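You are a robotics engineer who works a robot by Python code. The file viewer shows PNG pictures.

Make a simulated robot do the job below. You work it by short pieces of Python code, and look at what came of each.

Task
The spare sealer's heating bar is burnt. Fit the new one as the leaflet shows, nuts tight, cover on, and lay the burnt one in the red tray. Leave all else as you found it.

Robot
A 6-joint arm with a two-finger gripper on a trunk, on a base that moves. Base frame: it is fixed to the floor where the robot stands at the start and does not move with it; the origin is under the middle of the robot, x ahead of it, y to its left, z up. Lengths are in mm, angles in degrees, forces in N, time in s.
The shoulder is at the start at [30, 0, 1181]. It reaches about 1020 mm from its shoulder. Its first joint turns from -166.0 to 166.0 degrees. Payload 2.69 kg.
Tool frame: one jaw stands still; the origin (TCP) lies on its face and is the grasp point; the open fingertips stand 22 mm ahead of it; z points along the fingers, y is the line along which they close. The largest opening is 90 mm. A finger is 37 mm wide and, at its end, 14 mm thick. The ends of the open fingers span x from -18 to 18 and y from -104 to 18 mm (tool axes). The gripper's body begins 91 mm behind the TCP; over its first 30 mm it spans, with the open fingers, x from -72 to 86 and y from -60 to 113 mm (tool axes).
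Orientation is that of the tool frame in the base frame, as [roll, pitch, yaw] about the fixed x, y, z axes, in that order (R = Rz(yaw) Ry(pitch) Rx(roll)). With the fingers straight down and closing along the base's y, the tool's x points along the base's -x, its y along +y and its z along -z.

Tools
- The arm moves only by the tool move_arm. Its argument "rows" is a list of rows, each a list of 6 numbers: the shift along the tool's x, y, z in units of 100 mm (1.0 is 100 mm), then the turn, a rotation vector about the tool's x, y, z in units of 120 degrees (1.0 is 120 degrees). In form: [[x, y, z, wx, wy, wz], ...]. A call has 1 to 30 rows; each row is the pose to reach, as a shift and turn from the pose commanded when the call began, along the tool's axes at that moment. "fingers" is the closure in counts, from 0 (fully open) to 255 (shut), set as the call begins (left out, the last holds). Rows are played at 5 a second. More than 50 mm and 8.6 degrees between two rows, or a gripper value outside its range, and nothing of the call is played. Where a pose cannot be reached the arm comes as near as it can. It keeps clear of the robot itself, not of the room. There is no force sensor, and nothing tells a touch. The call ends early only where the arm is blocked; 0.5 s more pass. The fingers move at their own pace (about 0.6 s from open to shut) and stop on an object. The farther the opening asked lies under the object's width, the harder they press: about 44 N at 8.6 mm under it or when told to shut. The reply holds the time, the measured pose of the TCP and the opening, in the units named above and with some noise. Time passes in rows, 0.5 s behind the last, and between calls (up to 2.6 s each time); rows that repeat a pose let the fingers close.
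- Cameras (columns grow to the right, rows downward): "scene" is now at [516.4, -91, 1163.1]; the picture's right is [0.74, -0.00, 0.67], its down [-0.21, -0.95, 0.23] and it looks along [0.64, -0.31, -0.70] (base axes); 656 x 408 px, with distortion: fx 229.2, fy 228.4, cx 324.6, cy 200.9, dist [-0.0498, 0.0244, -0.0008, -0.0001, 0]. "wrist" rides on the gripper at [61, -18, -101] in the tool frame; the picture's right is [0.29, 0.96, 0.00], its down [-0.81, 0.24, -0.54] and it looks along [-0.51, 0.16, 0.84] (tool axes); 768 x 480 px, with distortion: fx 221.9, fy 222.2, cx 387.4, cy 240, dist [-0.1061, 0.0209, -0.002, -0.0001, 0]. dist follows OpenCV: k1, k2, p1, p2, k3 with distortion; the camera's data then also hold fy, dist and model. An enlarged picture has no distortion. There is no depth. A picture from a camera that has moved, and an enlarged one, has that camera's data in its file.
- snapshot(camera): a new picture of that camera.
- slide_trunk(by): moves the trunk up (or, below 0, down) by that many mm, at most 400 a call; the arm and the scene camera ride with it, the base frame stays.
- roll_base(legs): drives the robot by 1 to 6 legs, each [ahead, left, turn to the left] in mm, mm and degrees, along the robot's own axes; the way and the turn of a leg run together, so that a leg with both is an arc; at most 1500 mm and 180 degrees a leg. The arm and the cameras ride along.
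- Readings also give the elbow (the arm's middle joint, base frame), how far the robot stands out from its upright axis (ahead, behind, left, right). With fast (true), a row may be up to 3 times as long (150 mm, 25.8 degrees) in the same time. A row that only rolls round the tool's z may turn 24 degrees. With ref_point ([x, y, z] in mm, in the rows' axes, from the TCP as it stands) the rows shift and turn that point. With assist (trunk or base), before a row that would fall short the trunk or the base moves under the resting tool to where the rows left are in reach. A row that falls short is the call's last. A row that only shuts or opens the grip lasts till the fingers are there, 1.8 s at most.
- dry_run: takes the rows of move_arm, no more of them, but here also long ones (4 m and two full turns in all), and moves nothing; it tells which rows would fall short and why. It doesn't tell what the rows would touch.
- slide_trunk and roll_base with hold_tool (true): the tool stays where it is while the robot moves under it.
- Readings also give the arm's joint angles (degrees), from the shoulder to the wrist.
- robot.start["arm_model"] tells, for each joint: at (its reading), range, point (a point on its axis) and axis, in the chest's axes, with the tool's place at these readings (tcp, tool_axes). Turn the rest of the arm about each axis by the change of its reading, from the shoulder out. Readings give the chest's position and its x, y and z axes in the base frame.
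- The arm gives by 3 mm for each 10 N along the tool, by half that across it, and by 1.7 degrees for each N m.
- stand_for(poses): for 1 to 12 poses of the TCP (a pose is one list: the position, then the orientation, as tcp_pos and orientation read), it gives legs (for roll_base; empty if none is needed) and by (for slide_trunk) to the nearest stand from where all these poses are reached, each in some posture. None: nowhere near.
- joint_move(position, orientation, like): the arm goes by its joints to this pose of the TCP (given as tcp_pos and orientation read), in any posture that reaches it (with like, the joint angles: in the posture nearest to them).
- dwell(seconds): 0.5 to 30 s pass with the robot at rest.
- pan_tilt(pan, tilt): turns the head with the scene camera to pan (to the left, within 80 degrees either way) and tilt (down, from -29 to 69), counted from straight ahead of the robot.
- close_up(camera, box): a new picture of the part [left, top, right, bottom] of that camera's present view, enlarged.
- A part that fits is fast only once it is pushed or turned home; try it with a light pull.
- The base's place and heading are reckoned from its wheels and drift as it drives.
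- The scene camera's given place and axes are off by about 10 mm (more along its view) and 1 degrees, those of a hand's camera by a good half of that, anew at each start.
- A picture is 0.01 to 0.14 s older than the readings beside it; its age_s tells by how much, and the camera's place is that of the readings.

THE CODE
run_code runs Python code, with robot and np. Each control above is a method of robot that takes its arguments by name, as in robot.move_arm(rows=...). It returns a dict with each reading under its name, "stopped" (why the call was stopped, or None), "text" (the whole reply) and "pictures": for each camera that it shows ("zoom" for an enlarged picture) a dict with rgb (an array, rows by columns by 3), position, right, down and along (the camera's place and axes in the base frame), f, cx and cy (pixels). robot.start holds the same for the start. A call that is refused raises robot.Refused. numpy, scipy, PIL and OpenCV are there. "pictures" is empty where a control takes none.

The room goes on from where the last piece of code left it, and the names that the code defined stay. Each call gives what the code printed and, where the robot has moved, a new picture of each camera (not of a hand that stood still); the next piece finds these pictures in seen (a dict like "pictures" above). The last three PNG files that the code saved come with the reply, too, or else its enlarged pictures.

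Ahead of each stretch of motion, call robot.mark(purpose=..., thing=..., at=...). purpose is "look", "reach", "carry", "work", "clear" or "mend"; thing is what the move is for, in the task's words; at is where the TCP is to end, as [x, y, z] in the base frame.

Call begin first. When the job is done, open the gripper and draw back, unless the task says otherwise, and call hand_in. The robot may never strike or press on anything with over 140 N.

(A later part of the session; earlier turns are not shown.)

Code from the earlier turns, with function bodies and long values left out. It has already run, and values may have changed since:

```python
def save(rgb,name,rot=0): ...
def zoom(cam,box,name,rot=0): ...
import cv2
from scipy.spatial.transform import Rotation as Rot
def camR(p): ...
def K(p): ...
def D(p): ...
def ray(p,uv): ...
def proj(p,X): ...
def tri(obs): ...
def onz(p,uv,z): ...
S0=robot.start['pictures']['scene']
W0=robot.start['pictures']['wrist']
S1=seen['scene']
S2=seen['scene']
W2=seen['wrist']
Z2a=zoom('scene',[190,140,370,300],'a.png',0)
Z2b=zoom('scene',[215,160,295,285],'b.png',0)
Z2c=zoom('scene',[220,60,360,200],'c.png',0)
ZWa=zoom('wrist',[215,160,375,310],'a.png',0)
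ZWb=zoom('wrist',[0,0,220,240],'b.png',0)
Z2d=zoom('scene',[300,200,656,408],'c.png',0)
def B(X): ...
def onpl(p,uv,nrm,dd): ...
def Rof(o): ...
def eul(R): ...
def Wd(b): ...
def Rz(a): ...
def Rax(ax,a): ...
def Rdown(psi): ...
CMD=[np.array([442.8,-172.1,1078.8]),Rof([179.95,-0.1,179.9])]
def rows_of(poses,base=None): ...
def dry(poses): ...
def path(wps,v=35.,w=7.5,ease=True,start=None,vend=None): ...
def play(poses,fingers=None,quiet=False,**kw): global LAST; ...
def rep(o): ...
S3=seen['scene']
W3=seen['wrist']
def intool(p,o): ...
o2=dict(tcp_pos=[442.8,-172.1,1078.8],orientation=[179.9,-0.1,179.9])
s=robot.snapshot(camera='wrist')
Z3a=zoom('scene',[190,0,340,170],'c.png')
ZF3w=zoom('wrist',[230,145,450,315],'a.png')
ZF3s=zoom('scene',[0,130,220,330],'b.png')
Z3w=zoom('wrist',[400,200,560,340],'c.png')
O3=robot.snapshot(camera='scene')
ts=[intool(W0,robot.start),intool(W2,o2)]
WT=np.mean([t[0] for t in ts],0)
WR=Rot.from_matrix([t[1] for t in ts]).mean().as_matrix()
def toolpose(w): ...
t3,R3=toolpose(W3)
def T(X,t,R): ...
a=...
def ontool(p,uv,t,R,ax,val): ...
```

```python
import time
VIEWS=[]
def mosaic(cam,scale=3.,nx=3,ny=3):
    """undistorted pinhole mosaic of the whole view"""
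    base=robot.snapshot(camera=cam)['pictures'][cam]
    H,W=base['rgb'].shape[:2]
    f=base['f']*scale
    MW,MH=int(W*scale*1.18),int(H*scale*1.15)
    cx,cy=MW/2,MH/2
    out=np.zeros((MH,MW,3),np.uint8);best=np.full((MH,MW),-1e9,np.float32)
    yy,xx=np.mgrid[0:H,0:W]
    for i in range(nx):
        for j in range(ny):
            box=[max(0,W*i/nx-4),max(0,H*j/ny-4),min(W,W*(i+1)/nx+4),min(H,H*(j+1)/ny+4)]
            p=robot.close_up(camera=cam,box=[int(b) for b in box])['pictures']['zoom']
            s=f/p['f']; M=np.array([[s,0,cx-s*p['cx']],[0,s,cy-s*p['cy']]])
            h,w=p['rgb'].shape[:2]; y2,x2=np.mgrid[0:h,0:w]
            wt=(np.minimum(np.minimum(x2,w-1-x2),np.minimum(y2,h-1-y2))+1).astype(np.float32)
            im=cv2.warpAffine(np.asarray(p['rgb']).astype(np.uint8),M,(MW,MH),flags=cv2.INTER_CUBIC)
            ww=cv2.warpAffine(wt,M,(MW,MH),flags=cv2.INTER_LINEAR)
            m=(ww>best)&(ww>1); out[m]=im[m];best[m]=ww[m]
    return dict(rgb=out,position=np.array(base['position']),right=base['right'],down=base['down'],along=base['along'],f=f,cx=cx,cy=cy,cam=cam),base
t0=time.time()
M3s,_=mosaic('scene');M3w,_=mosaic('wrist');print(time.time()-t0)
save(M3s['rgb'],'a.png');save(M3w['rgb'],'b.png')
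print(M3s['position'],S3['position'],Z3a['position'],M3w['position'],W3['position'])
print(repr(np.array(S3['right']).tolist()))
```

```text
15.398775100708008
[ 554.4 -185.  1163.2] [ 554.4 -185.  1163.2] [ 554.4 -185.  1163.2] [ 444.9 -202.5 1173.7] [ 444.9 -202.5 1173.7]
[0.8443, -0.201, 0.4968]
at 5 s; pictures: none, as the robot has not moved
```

View /workdir/runs/start0/a.png

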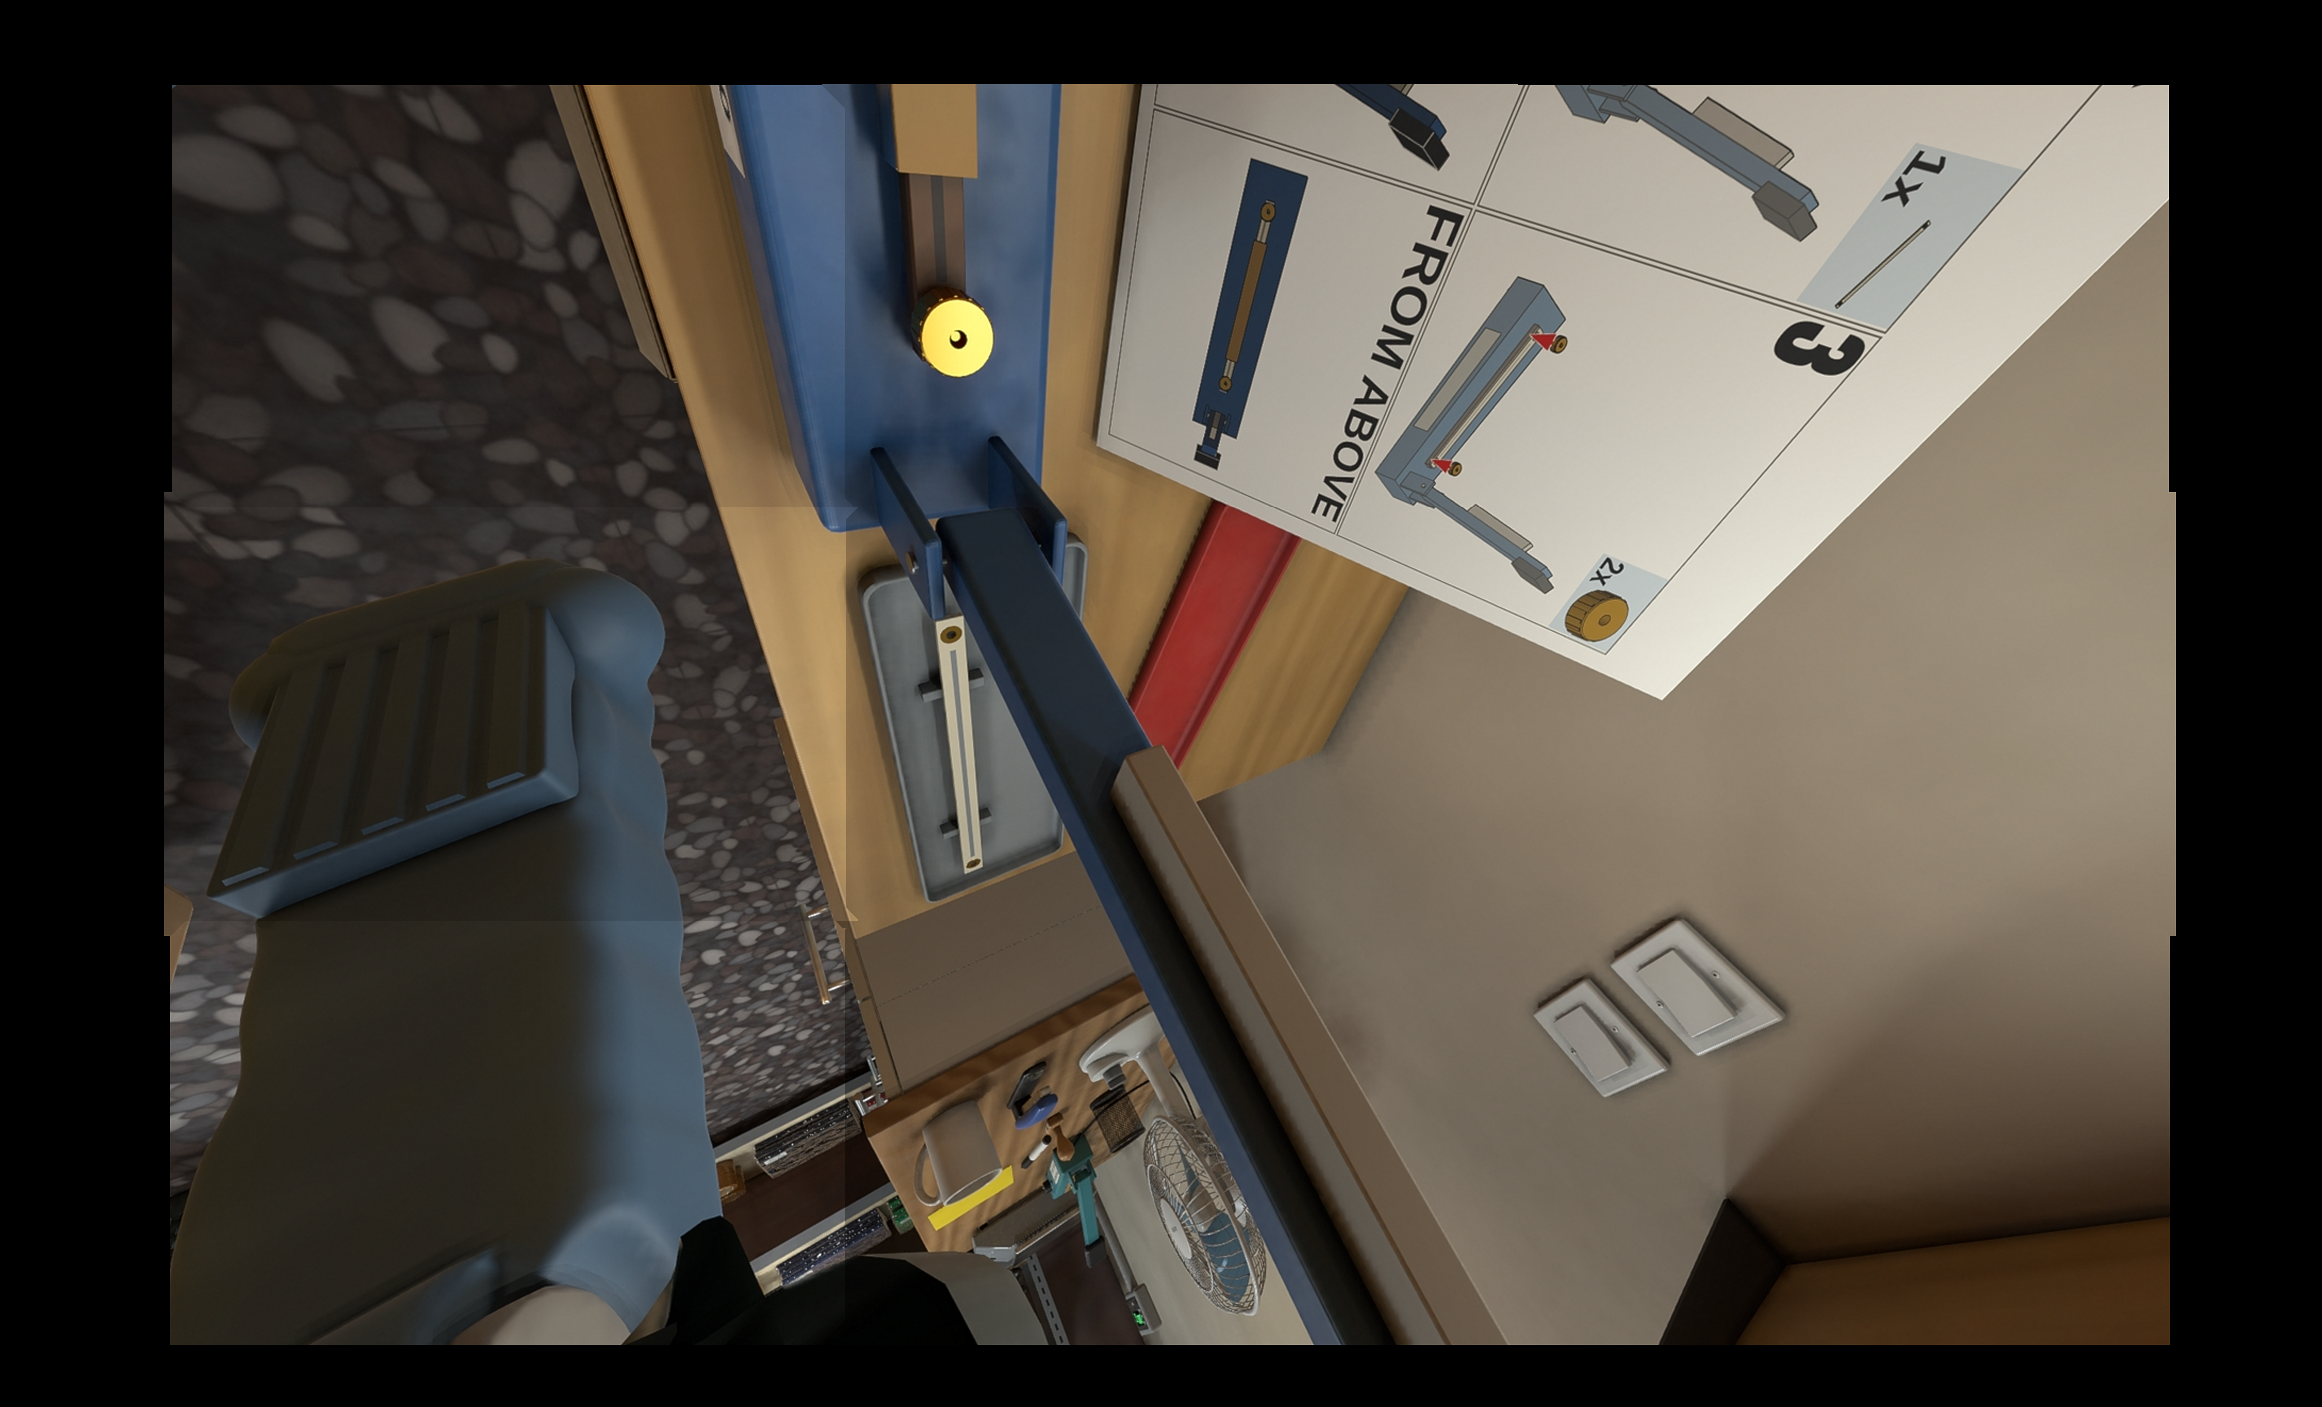

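View /workdir/runs/start0/b.png

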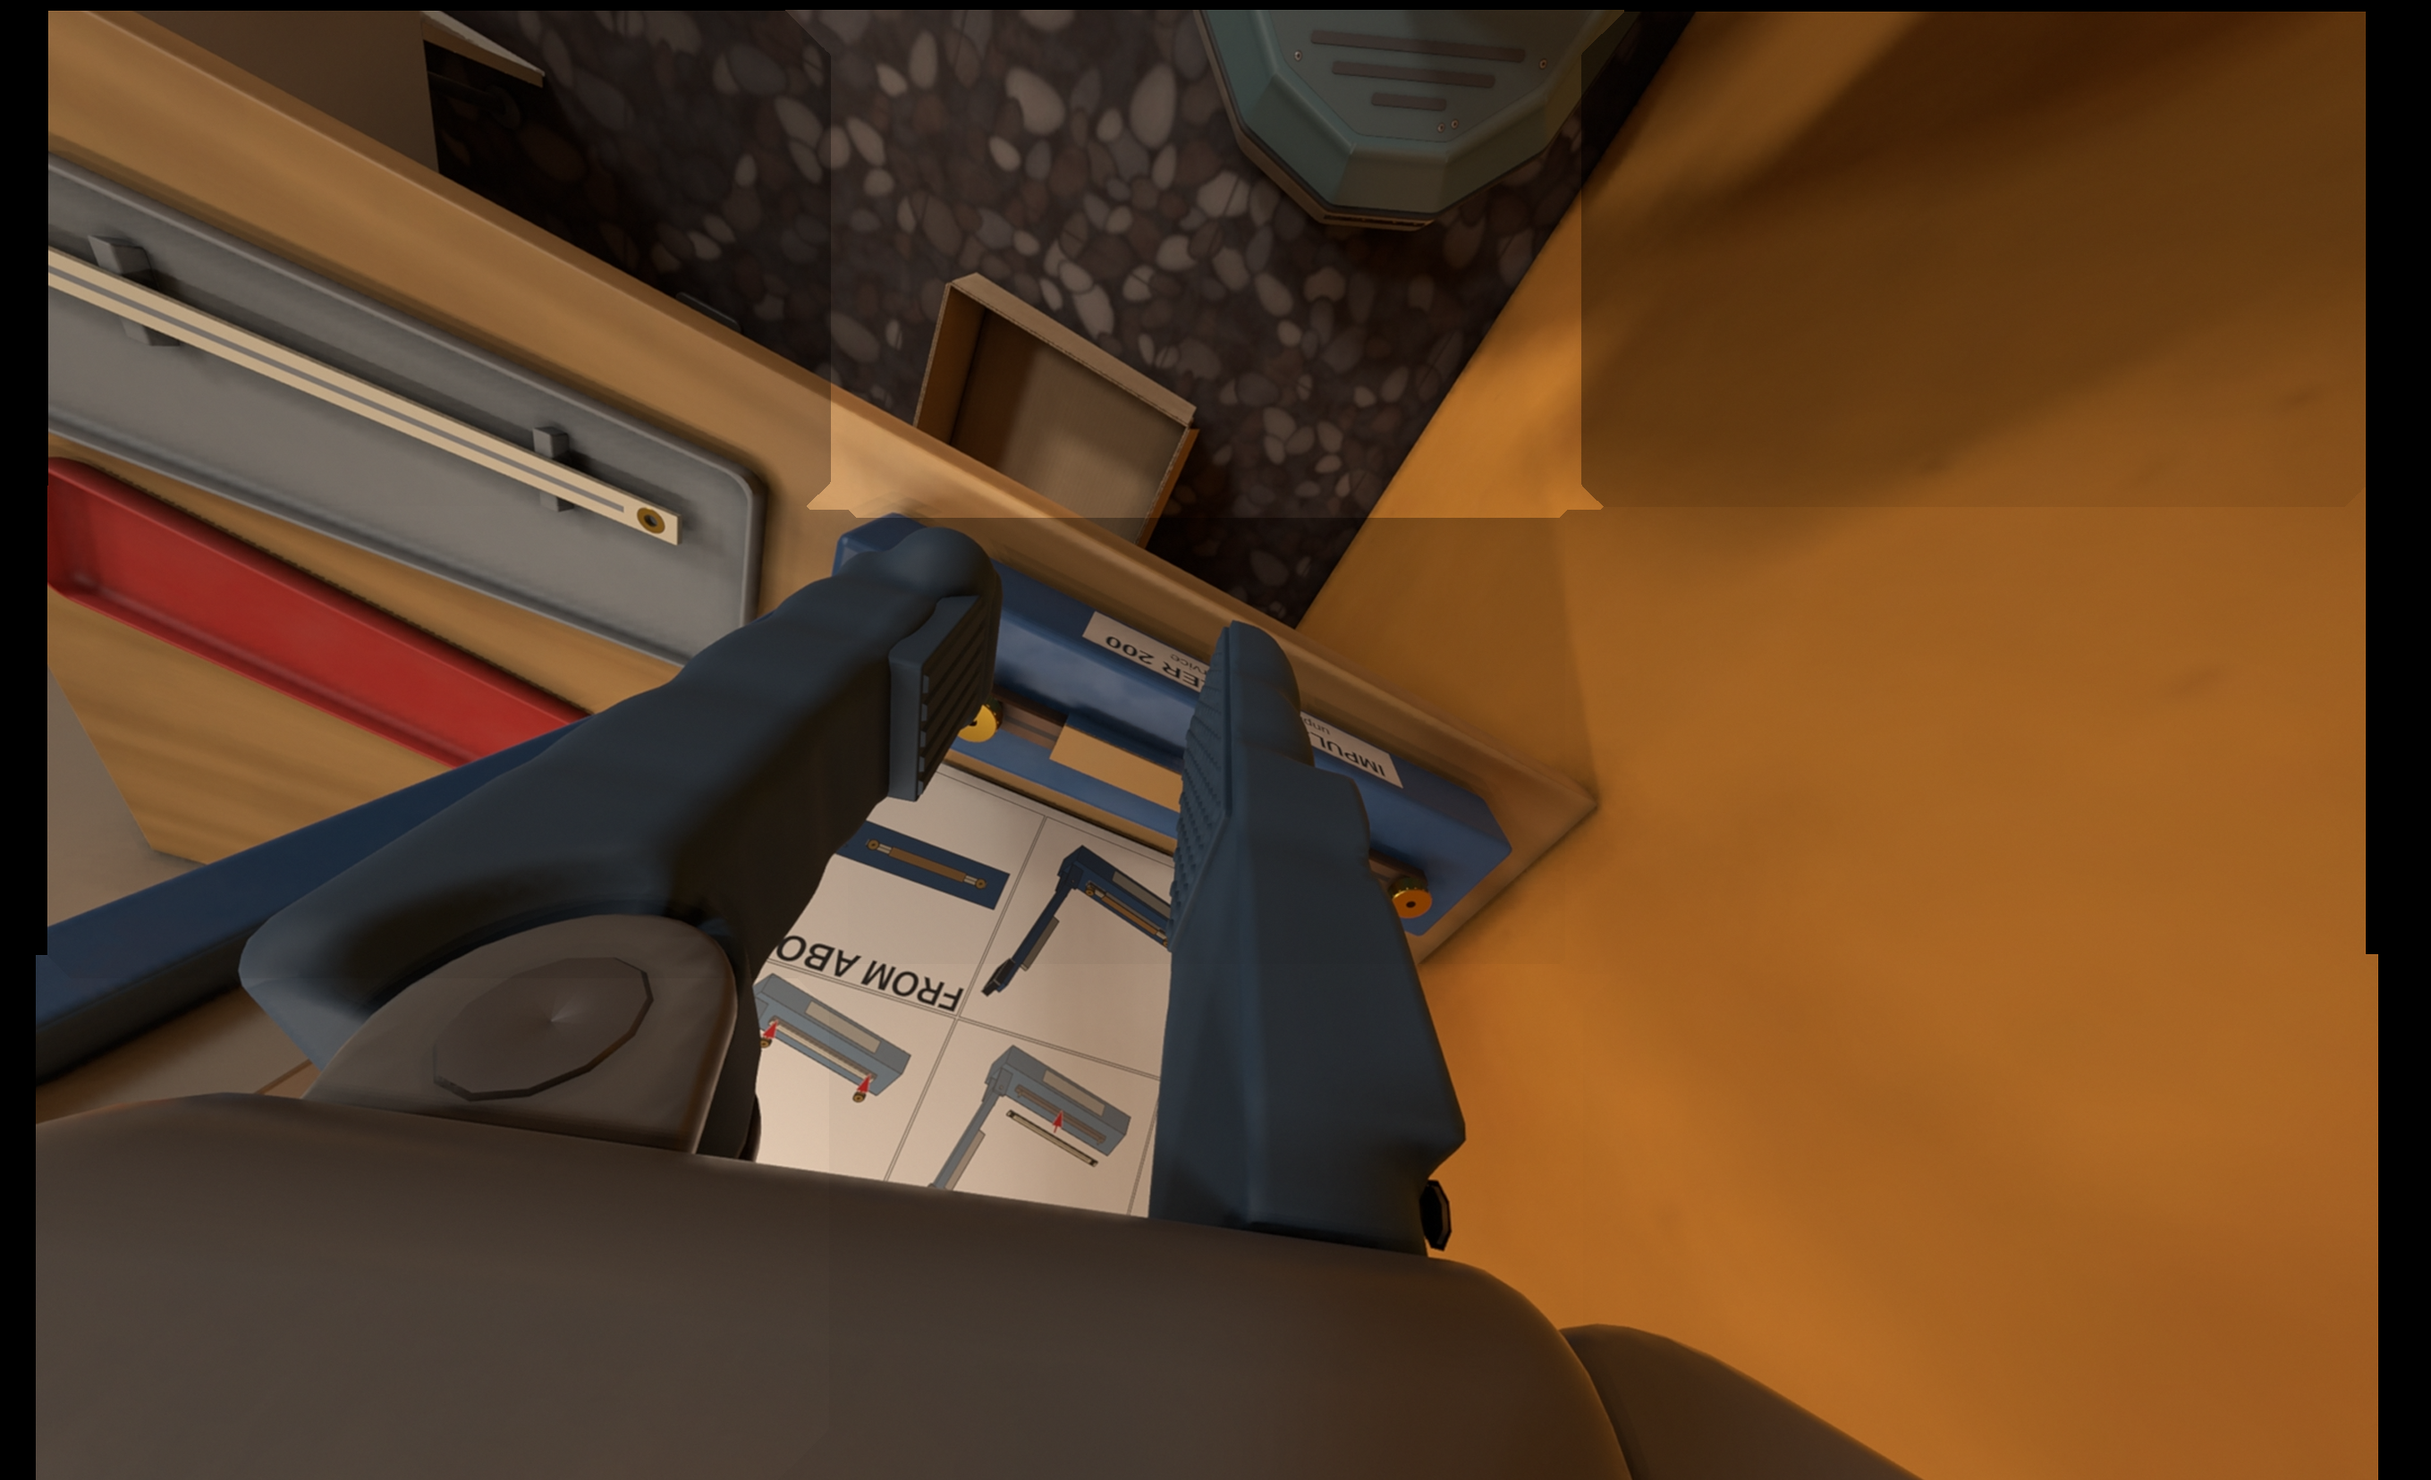

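```python
VIEWS.append(dict(name='3',w=M3w,s=M3s,pt=(-29.9,52.0)))
zoom('scene',[235,290,375,408],'a.png',180)
zoom('scene',[235,55,285,105],'b.png')
```

```text
at 5 s; pictures: a.png, b.png
```

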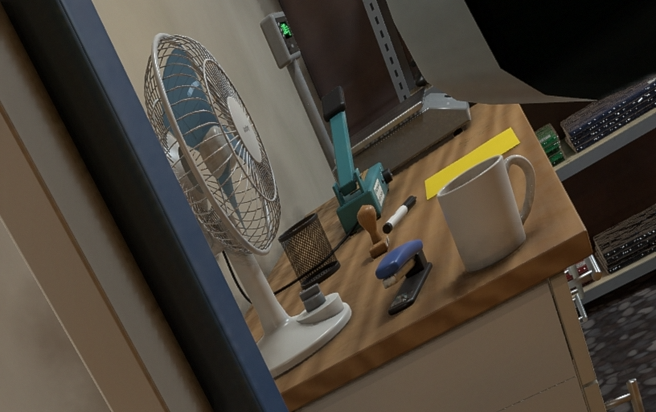

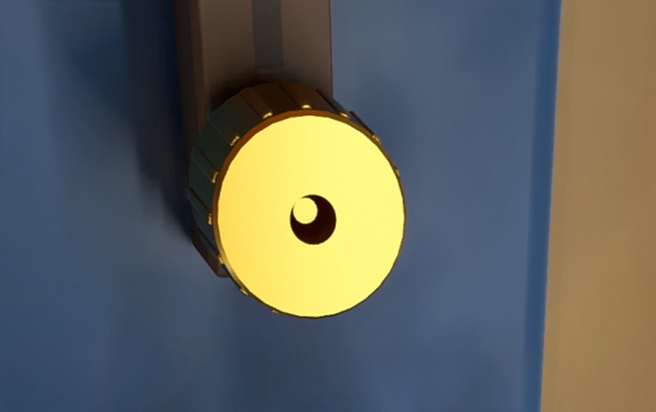

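```python
def capture(name,cams=('scene','wrist')):
    v=dict(name=name,pt=tuple(LAST['head pan, tilt']))
    for c in cams: v[c[0]],_=mosaic(c)
    VIEWS.append(v); return v
robot.mark(purpose='reach',thing='cover',at=list(Wd([667,87,935])))
r=play(path([(Wd([672,87,1015]),Rdown(0))]))
```

```text
t 7.9 B [ 672.41   89.44 1017.  ] err [0.41 2.44 2.  ] rot err [-0.1 -0.1  0. ] open 45.7 q [16.6, 44.9, 0.0, 80.1, -0.3, 54.7, 97.0] chest z 1181.1
at 8 s; pictures: scene, wrist
```

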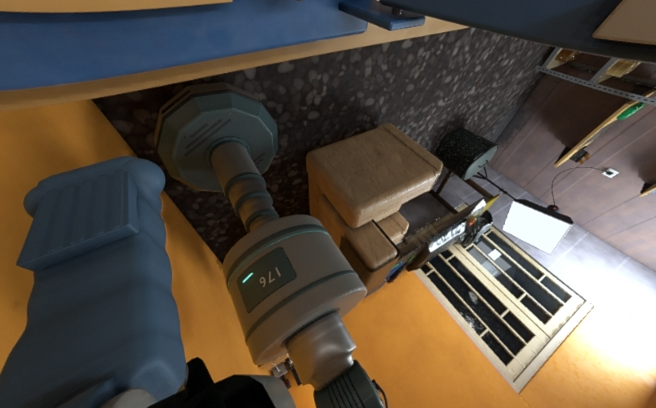

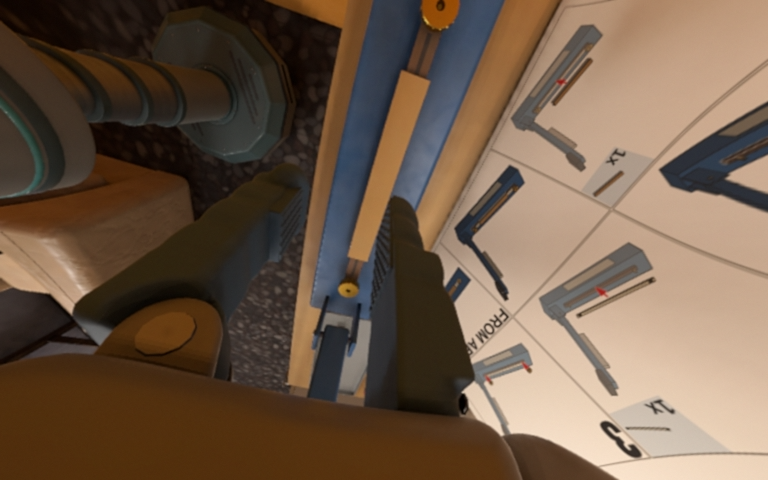

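```python
V4=capture('4')
robot.mark(purpose='look',thing="nut and the sealer's raised arm",at=list(CMD[0]))
LAST=robot.pan_tilt(pan=-32,tilt=28); rep(LAST)
V5=capture('5')
save(V5['s']['rgb'],'m5s.png');save(V5['w']['rgb'],'m5w.png');save(V4['s']['rgb'],'m4s.png')
```

```text
t 9.2 B [ 672.5    89.48 1017.2 ] err [0.5  2.48 2.2 ] rot err [-0.1 -0.2  0.3] open 45.7 q [16.6, 44.8, 0.0, 80.2, -0.3, 54.5, 96.8] chest z 1181.1
at 9 s; pictures: scene, wrist
```

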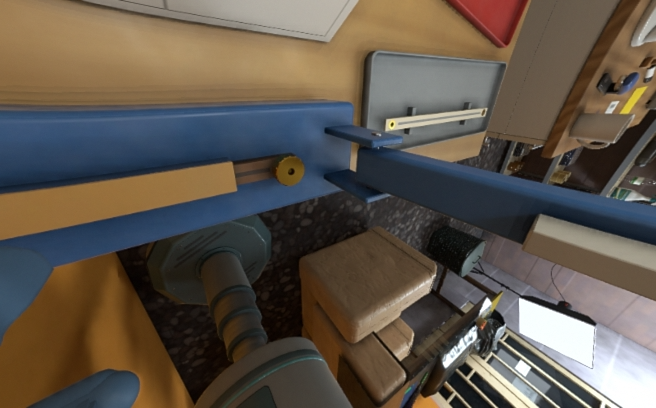

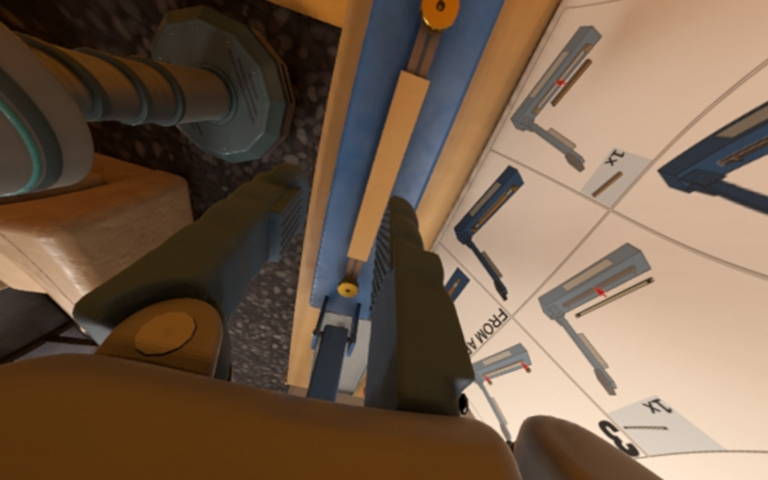

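View /workdir/runs/start0/m5s.png

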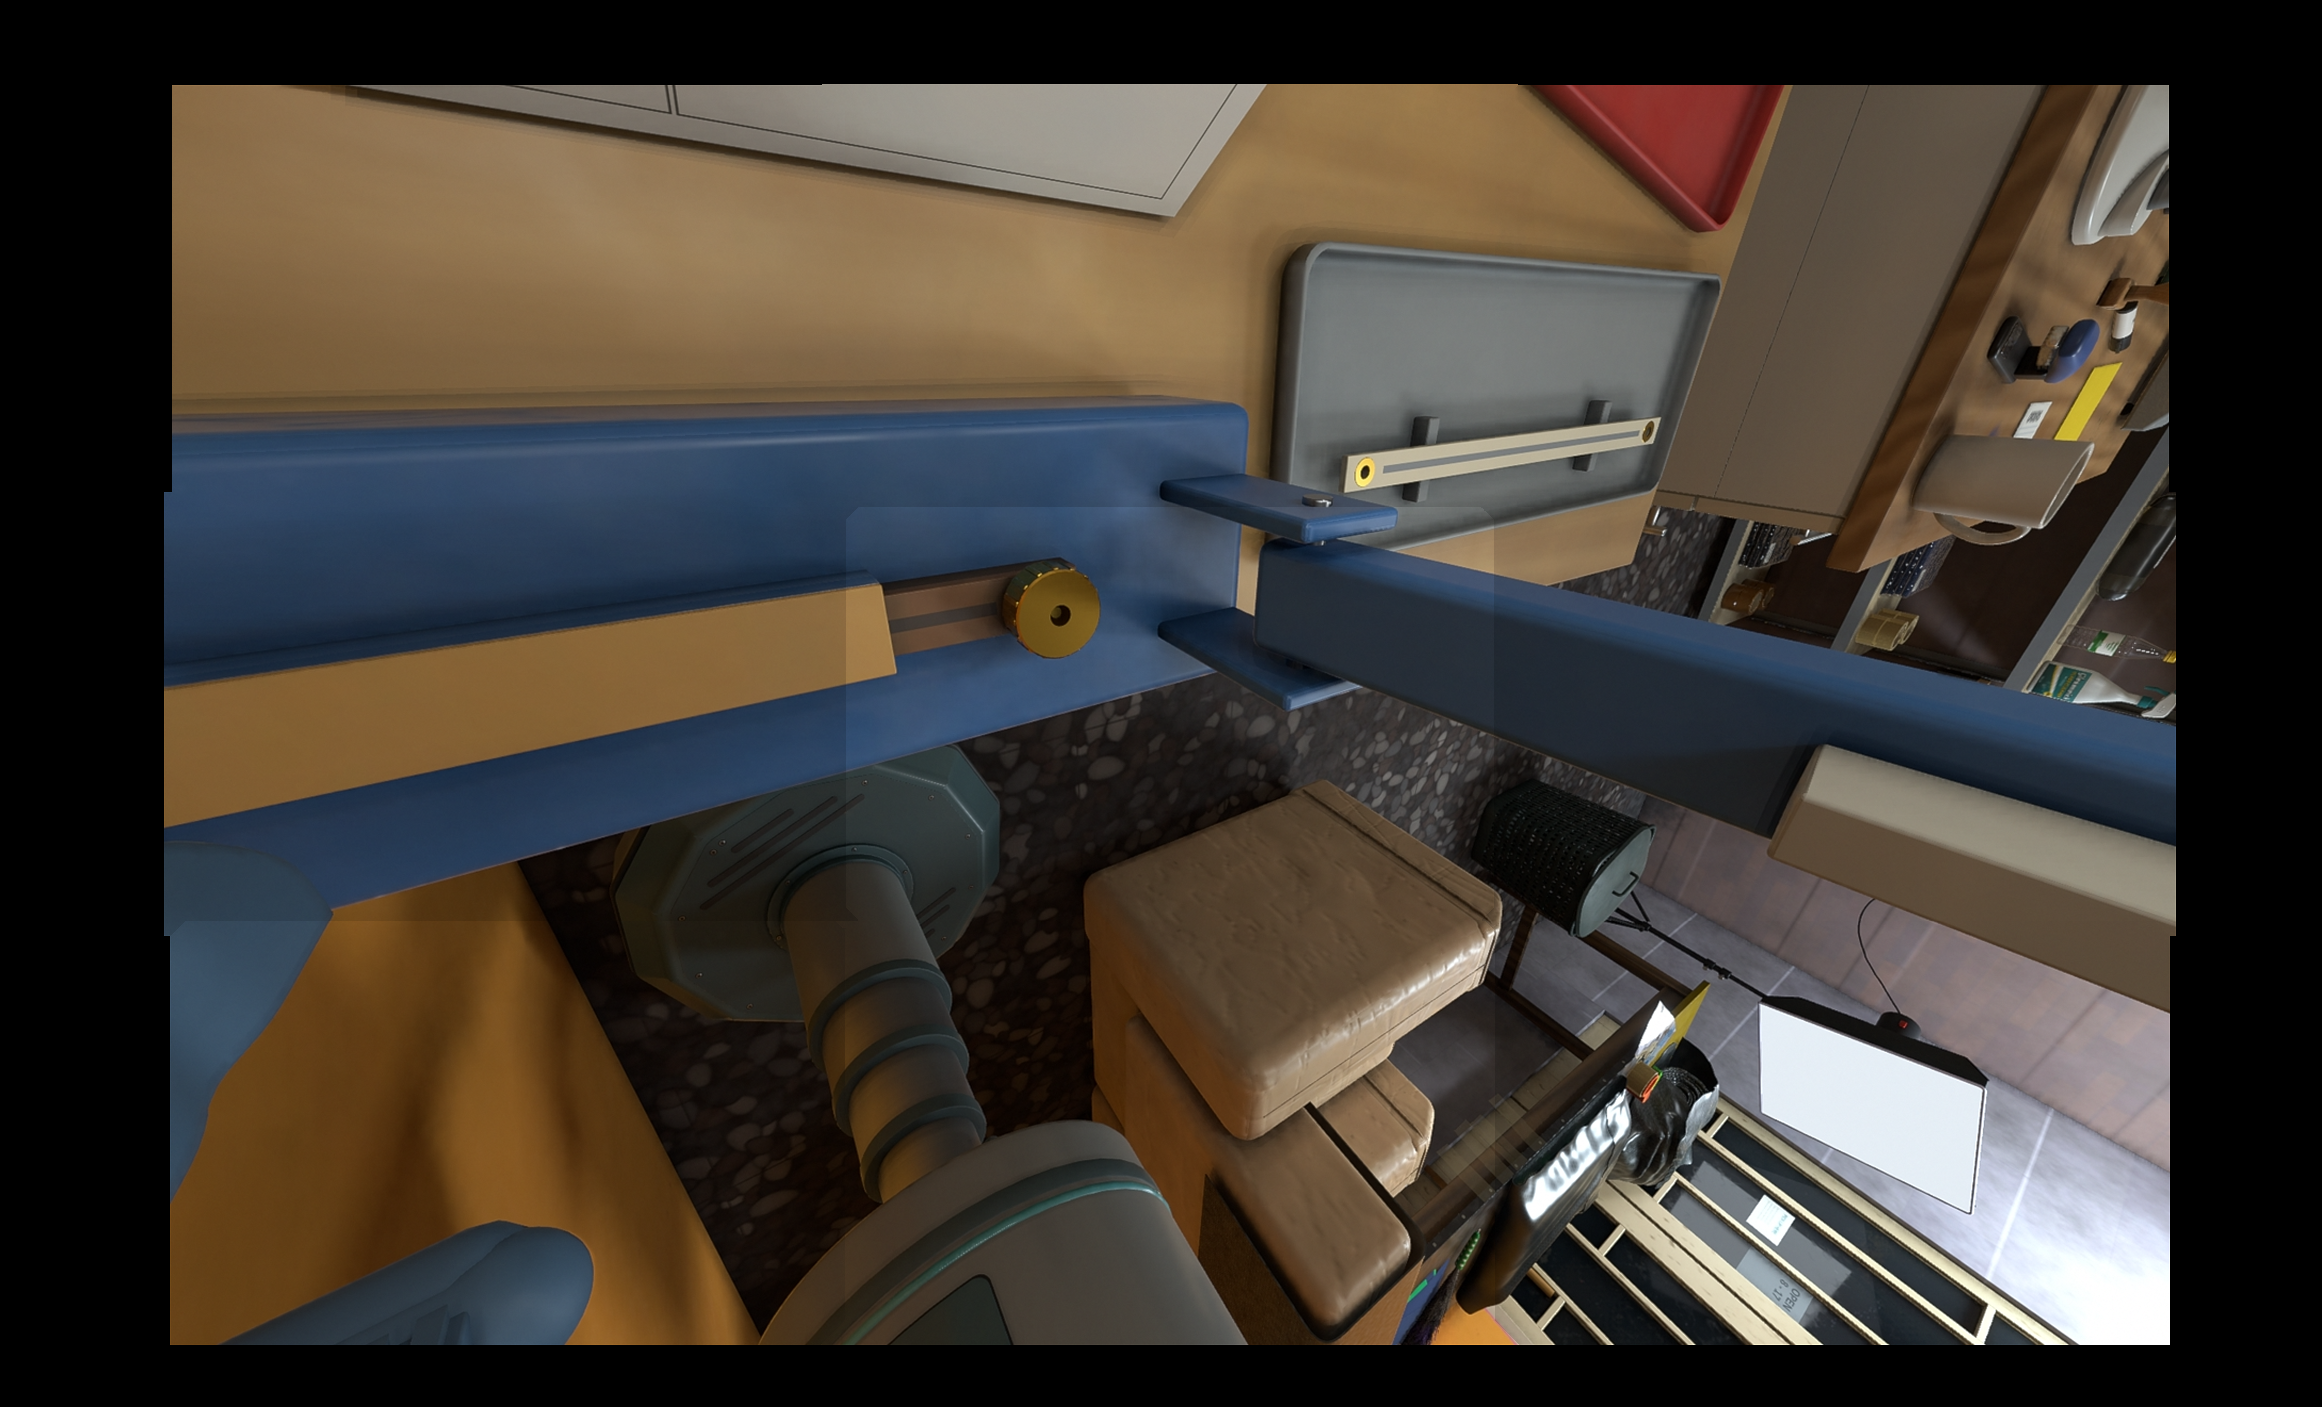

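View /workdir/runs/start0/m5w.png

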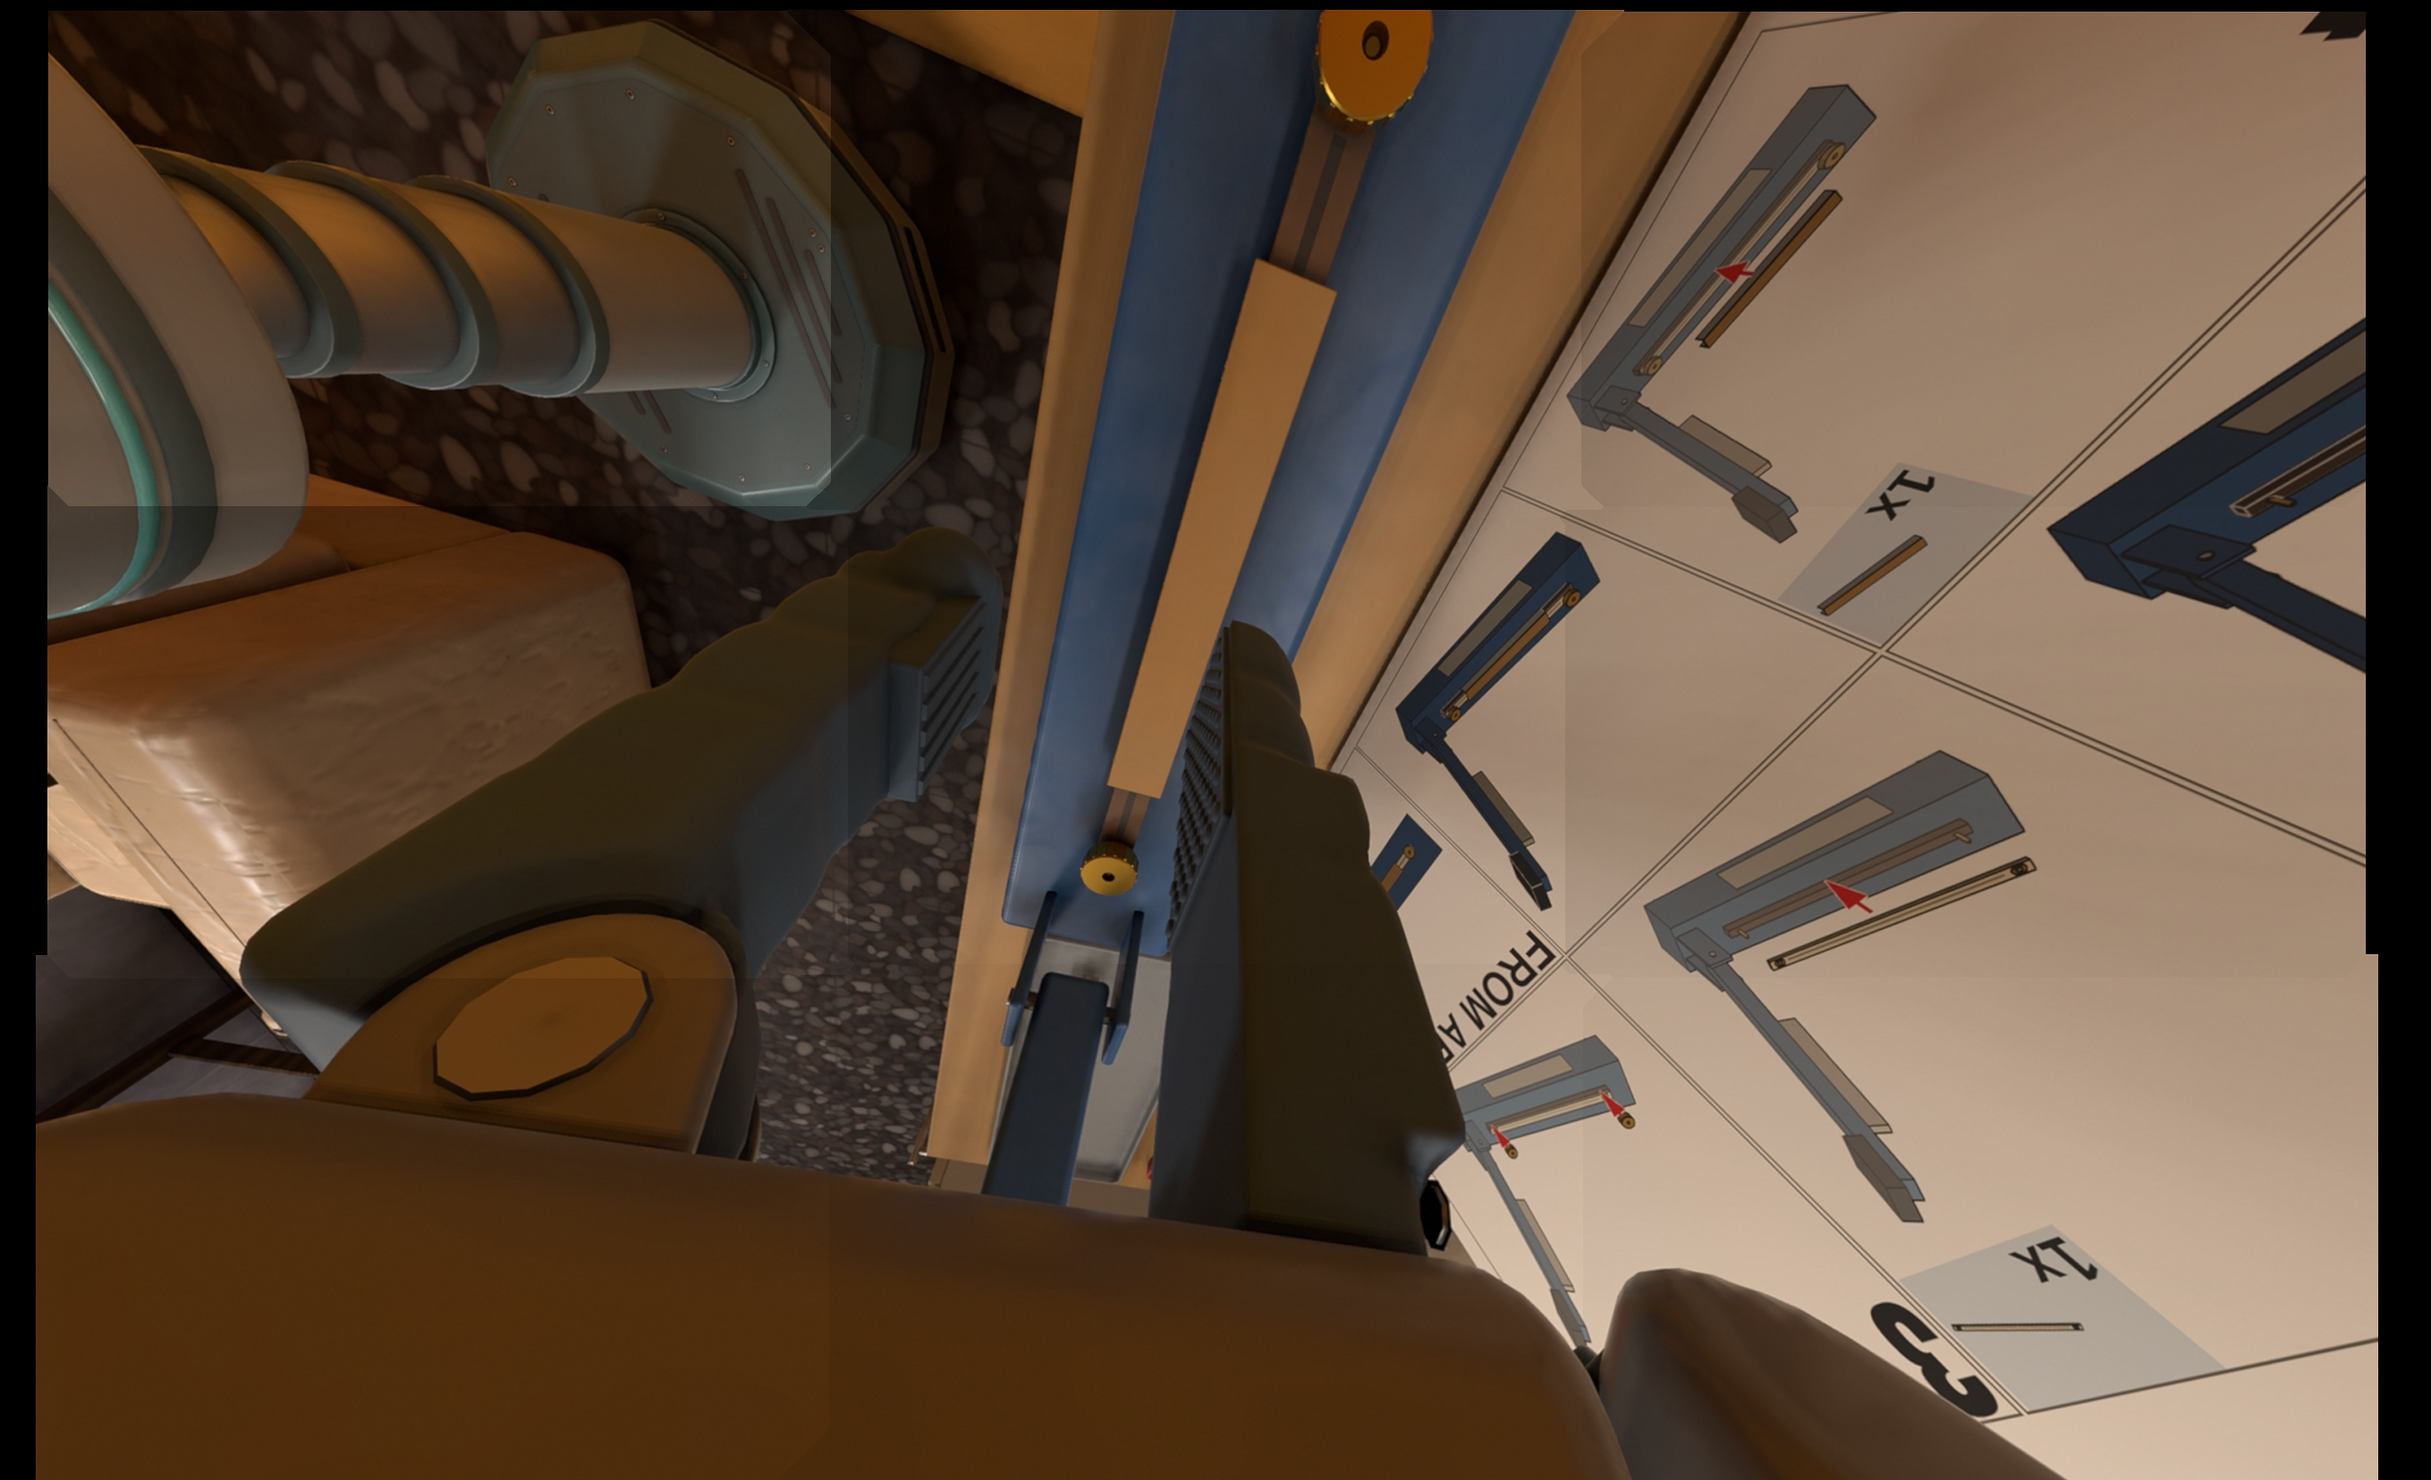

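```python
from scipy.optimize import least_squares
M5s,M5w,M4s,M4w=V5['s'],V5['w'],V4['s'],V4['w']
k=2718/2464
def kk(u,v): return ((u+.5)*k-.5,(v+.5)*k-.5)
def tag(p,cam,stop): p['cam']=cam;p['stop']=stop
for p in (S0,): tag(p,'scene','0')
tag(S1,'scene','1')
for p in (S2,Z2a,Z2b,Z2c,Z2d): tag(p,'scene','2')
tag(W0,'wrist','0')
for p in (W2,ZWa,ZWb): tag(p,'wrist','2')
for p in (S3,M3s,Z3a,ZF3s): tag(p,'scene','3')
for p in (W3,M3w,ZF3w,Z3w): tag(p,'wrist','3')
tag(M4s,'scene','4');tag(M4w,'wrist','4');tag(M5s,'scene','5');tag(M5w,'wrist','5')
LM={
'nutB':[(M3s,(958,339)),(M5s,(1060,615)),(M5w,kk(1123,888)),(Z2c,(351,157)),(ZWa,(297,273)),(S0,(236,310))],
'nutA':[(Z3w,(296,327)),(M5w,kk(1394,41)),(S0,(302,100)),(S1,(102,95))],
'cBf':[(M3s,(977,178)),(M5s,(882,583)),(M5w,kk(1175,809)),(M3w,kk(1064,768)),(Z2c,(392,52)),(ZWa,(376,320))],
'cBn':[(M3s,(898,172)),(M5s,(896,673)),(M5w,kk(1123,795)),(M3w,kk(1078,737)),(Z2c,(342,38))],
'cAn':[(M5w,kk(1273,262)),(S0,(279,130)),(S1,(69,131))],
'cAf':[(M5w,kk(1355,296)),(S0,(293,136)),(S1,(102,141))],
'eye1':[(M3s,(951,634)),(M3w,kk(659,527)),(M5s,(1365,472)),(Z2b,(340,100))],
'eye2':[(M3s,(973,863)),(M5s,(1648,431)),(Z2b,(286,348))],
'lx1':[(M3s,(1475,207)),(M3w,kk(971,1031)),(M5w,kk(1587,969))],
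'lx2':[(M3s,(1155,107)),(M3w,kk(1060,828)),(M5w,kk(1375,758)),(M5s,(674,114))],
'lx3':[(M3s,(1109,433)),(M5s,(1161,199))],
'lx4':[(M3s,(1884,335)),(M5w,kk(2052,1433))],
'lBR':[(M3s,(1097,444)),(M5s,(1174,216)),(Z2c,(391,246))],
'lTR':[(M3s,(1662,700)),(S1,(318,382)),(S2,(454,231))],
'padn':[(M3s,(1127,757)),(M5s,(1769,853))],
'padf':[(M3s,(1161,745)),(M5s,(1806,797))],
}
CAL={'scene':np.zeros(6),'wrist':np.zeros(6)}
STOP={}
def corr(p,cal=None,stop=None):
    c=(cal or CAL)[p['cam']]; R=camR(p); pos=np.array(p['position'],float)+R.T@c[:3]
    R=Rot.from_rotvec(np.radians(c[3:])).as_matrix()@R
    s=(stop if stop is not None else STOP).get(p.get('stop'))
    if s is not None:
        Q=Rot.from_rotvec(np.radians(s[3:6])).as_matrix(); c0=s[6:9]
        pos=c0+Q@(pos-c0)+s[:3]; R=R@Q.T
    q=dict(p);q['position']=pos;q['right'],q['down'],q['along']=R; return q
TCPS={'0':toolpose(W0)[0],'1':toolpose(W0)[0],'2':toolpose(W2)[0],'3':toolpose(M3w)[0],'4':toolpose(M4w)[0],'5':toolpose(M5w)[0]}
def nrm(p,uv): return cv2.undistortPointsIter(np.array([[uv]],float),K(p),D(p),None,None,(3,100,1e-9))[0,0]
from scipy.sparse import lil_matrix
def BA(LM,sp=0.4,sr=0.12,extra=None,verbose=True):
    names=list(LM); stops=sorted({p['stop'] for n in names for p,_ in LM[n]})
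    cams={};ob=[]
    for i,n in enumerate(names):
        for o in LM[n]:
            p,uv=o[0],o[1]
            key=(p['cam'],p['stop'],tuple(np.round(p['position'],1)))
            if key not in cams: cams[key]=(len(cams),{k_:v for k_,v in p.items() if k_!='rgb'})
            x=np.r_[nrm(p,uv),1.];sig=(1.0 if not n.startswith('auto') else 0.7)/p['f']*(0.7 if p['f']<300 else 1)
            ob.append((i,cams[key][0],x,max(sig,0.0007)))
    cl=[v[1] for v in cams.values()]
    pi=np.array([o[0] for o in ob]);ci=np.array([o[1] for o in ob]);xs=np.array([o[2] for o in ob]);sg=np.array([o[3] for o in ob])
    X0=np.array([tri([(corr(p),uv) for p,uv in LM[n]])[0] for n in names])
    ns=len(stops)
    def unpack(x):
        cal={'scene':x[:6],'wrist':x[6:12]}
        st={s:np.r_[x[12+6*j:18+6*j],TCPS[s]] for j,s in enumerate(stops)}
        return cal,st,x[12+6*ns:].reshape(-1,3)
    def res(x):
        cal,st,X=unpack(x)
        qs=[corr(p,cal,st) for p in cl]
        Rs=np.array([[q['right'],q['down'],q['along']] for q in qs]);Ps=np.array([q['position'] for q in qs])
        Xc=np.einsum('nij,nj->ni',Rs[ci],X[pi]-Ps[ci])
        e=(Xc[:,:2]/Xc[:,2:]-xs[:,:2])/sg[:,None]
        nn=np.linalg.norm(e,axis=1,keepdims=True); e=e/ (1+(nn/2.5)**2)**.25
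        pr=np.r_[x[:6]/[8,8,14,1,1,1],x[6:12]/[5,5,8,.7,.7,.7],(x[12:12+6*ns].reshape(-1,6)/[sp,sp,sp,sr,sr,sr]).ravel()]
        return np.r_[e.ravel(),pr,extra(cal,st,dict(zip(names,X))) if extra else []]
    x0=np.r_[CAL['scene'],CAL['wrist'],np.concatenate([STOP[s][:6] if s in STOP else np.zeros(6) for s in stops]),X0.ravel()]
    m=len(res(x0));nc=12+6*ns
    # gauss-newton with grouped numeric jacobian
    x=x0.copy();lam=1e-4
    for it in range(25):
        r0=res(x);J=np.zeros((m,len(x)))
        for j in range(nc):
            d=np.zeros(len(x));d[j]=1e-4;J[:,j]=(res(x+d)-r0)/1e-4
        for a in range(3):
            d=np.zeros(len(x));d[nc+a::3]=1e-3;col=(res(x+d)-r0)/1e-3
            for b in range(2): J[2*np.arange(len(pi))+b,nc+3*pi+a]=col[2*np.arange(len(pi))+b]
        H=J.T@J;g=J.T@r0
        while True:
            dx=-np.linalg.solve(H+lam*np.diag(np.diag(H))+1e-9*np.eye(len(x)),g)
            if (res(x+dx)**2).sum()<=(r0**2).sum() or lam>1e4: break
            lam*=10
        x=x+dx;lam=max(lam/10,1e-9)
        if np.abs(dx[:nc]).max()<2e-3: break
    cal,st,X=unpack(x);CAL.update(cal);STOP.update(st)
    sd=np.sqrt(np.diag(np.linalg.inv(H+1e-9*np.eye(len(x)))))
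    e=res(x)[:2*len(pi)].reshape(-1,2)
    print('rms',np.sqrt((e**2).mean()),'n',len(pi),'it',it)
    print('scene',cal['scene'],sd[:6]);print('wrist',cal['wrist'],sd[6:12])
    if verbose:
        for s in stops: print(s,st[s][:6])
        for i,n in enumerate(names):
            if not n.startswith('auto'): print(n,B(X[i]),sd[nc+3*i:nc+3*i+3],np.linalg.norm(e[pi==i],axis=1))
    return dict(zip(names,X))
PT=BA(LM)
```

```text
rms 0.6444989006417365 n 55 it 15
scene [ 5.38  1.62  7.24  0.07 -0.75 -0.3 ] [0.85 0.95 0.8  0.12 0.15 0.11]
wrist [ 3.78  0.56 -4.04  0.02  0.14  0.56] [0.87 1.41 0.88 0.18 0.17 0.12]
0 [ 0.18 -0.24  0.2  -0.09 -0.1  -0.06]
1 [-0.11 -0.35 -0.08 -0.08  0.07 -0.12]
2 [-0.07  0.25 -0.16  0.1  -0.02  0.03]
3 [ 0.04  0.38  0.31  0.06 -0.02  0.11]
5 [-0.03 -0.03 -0.27  0.02  0.01  0.02]
nutB [666.69 -43.43 934.16] [0.51 0.53 2.26] [0.25 0.7  0.99 0.38 1.53 1.58]
nutA [670.16 217.64 934.79] [1.1  1.11 2.44] [1.62 0.18 0.38 0.51]
cBf [678.86  -3.43 922.78] [0.58 0.45 2.29] [0.81 0.71 0.51 0.64 0.3  1.09]
cBn [655.91  -2.93 923.02] [0.52 0.44 2.26] [0.79 0.9  1.93 2.89 0.83]
cAn [658.17 177.15 925.12] [0.91 0.92 2.59] [0.11 0.78 0.99]
cAf [680.97 177.11 924.35] [1.08 0.91 2.85] [0.26 1.46 0.83]
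eye1 [ 676.91 -229.86  866.1 ] [0.77 1.66 2.98] [0.17 0.38 0.4  0.19]
eye2 [ 679.92 -490.05  865.94] [1.8  4.41 3.76] [0.35 0.59 0.59]
lx1 [842.69   8.07 971.45] [1.4  0.95 2.03] [0.44 0.94 0.24]
lx2 [775.17  10.32 859.83] [1.16 0.64 2.89] [0.31 0.21 2.61 0.62]
lx3 [ 770.39 -122.39  860.13] [0.94 1.61 3.36] [0.16 0.11]
lx4 [ 908.34    6.05 1086.62] [1.97 1.6  1.6 ] [0.17 0.07]
lBR [ 767.14 -131.3   854.31] [0.93 1.5  3.26] [0.23 0.26 0.31]
lTR [ 918.29 -137.74 1113.43] [6.7  8.69 2.68] [0.37 0.13 1.32]
padn [ 660.51  -96.52 1071.57] [0.52 0.76 1.57] [0.37 0.16]
padf [ 671.3   -96.58 1072.21] [0.54 0.78 1.56] [1.48 0.47]
at 9 s; pictures: none, as the robot has not moved
```

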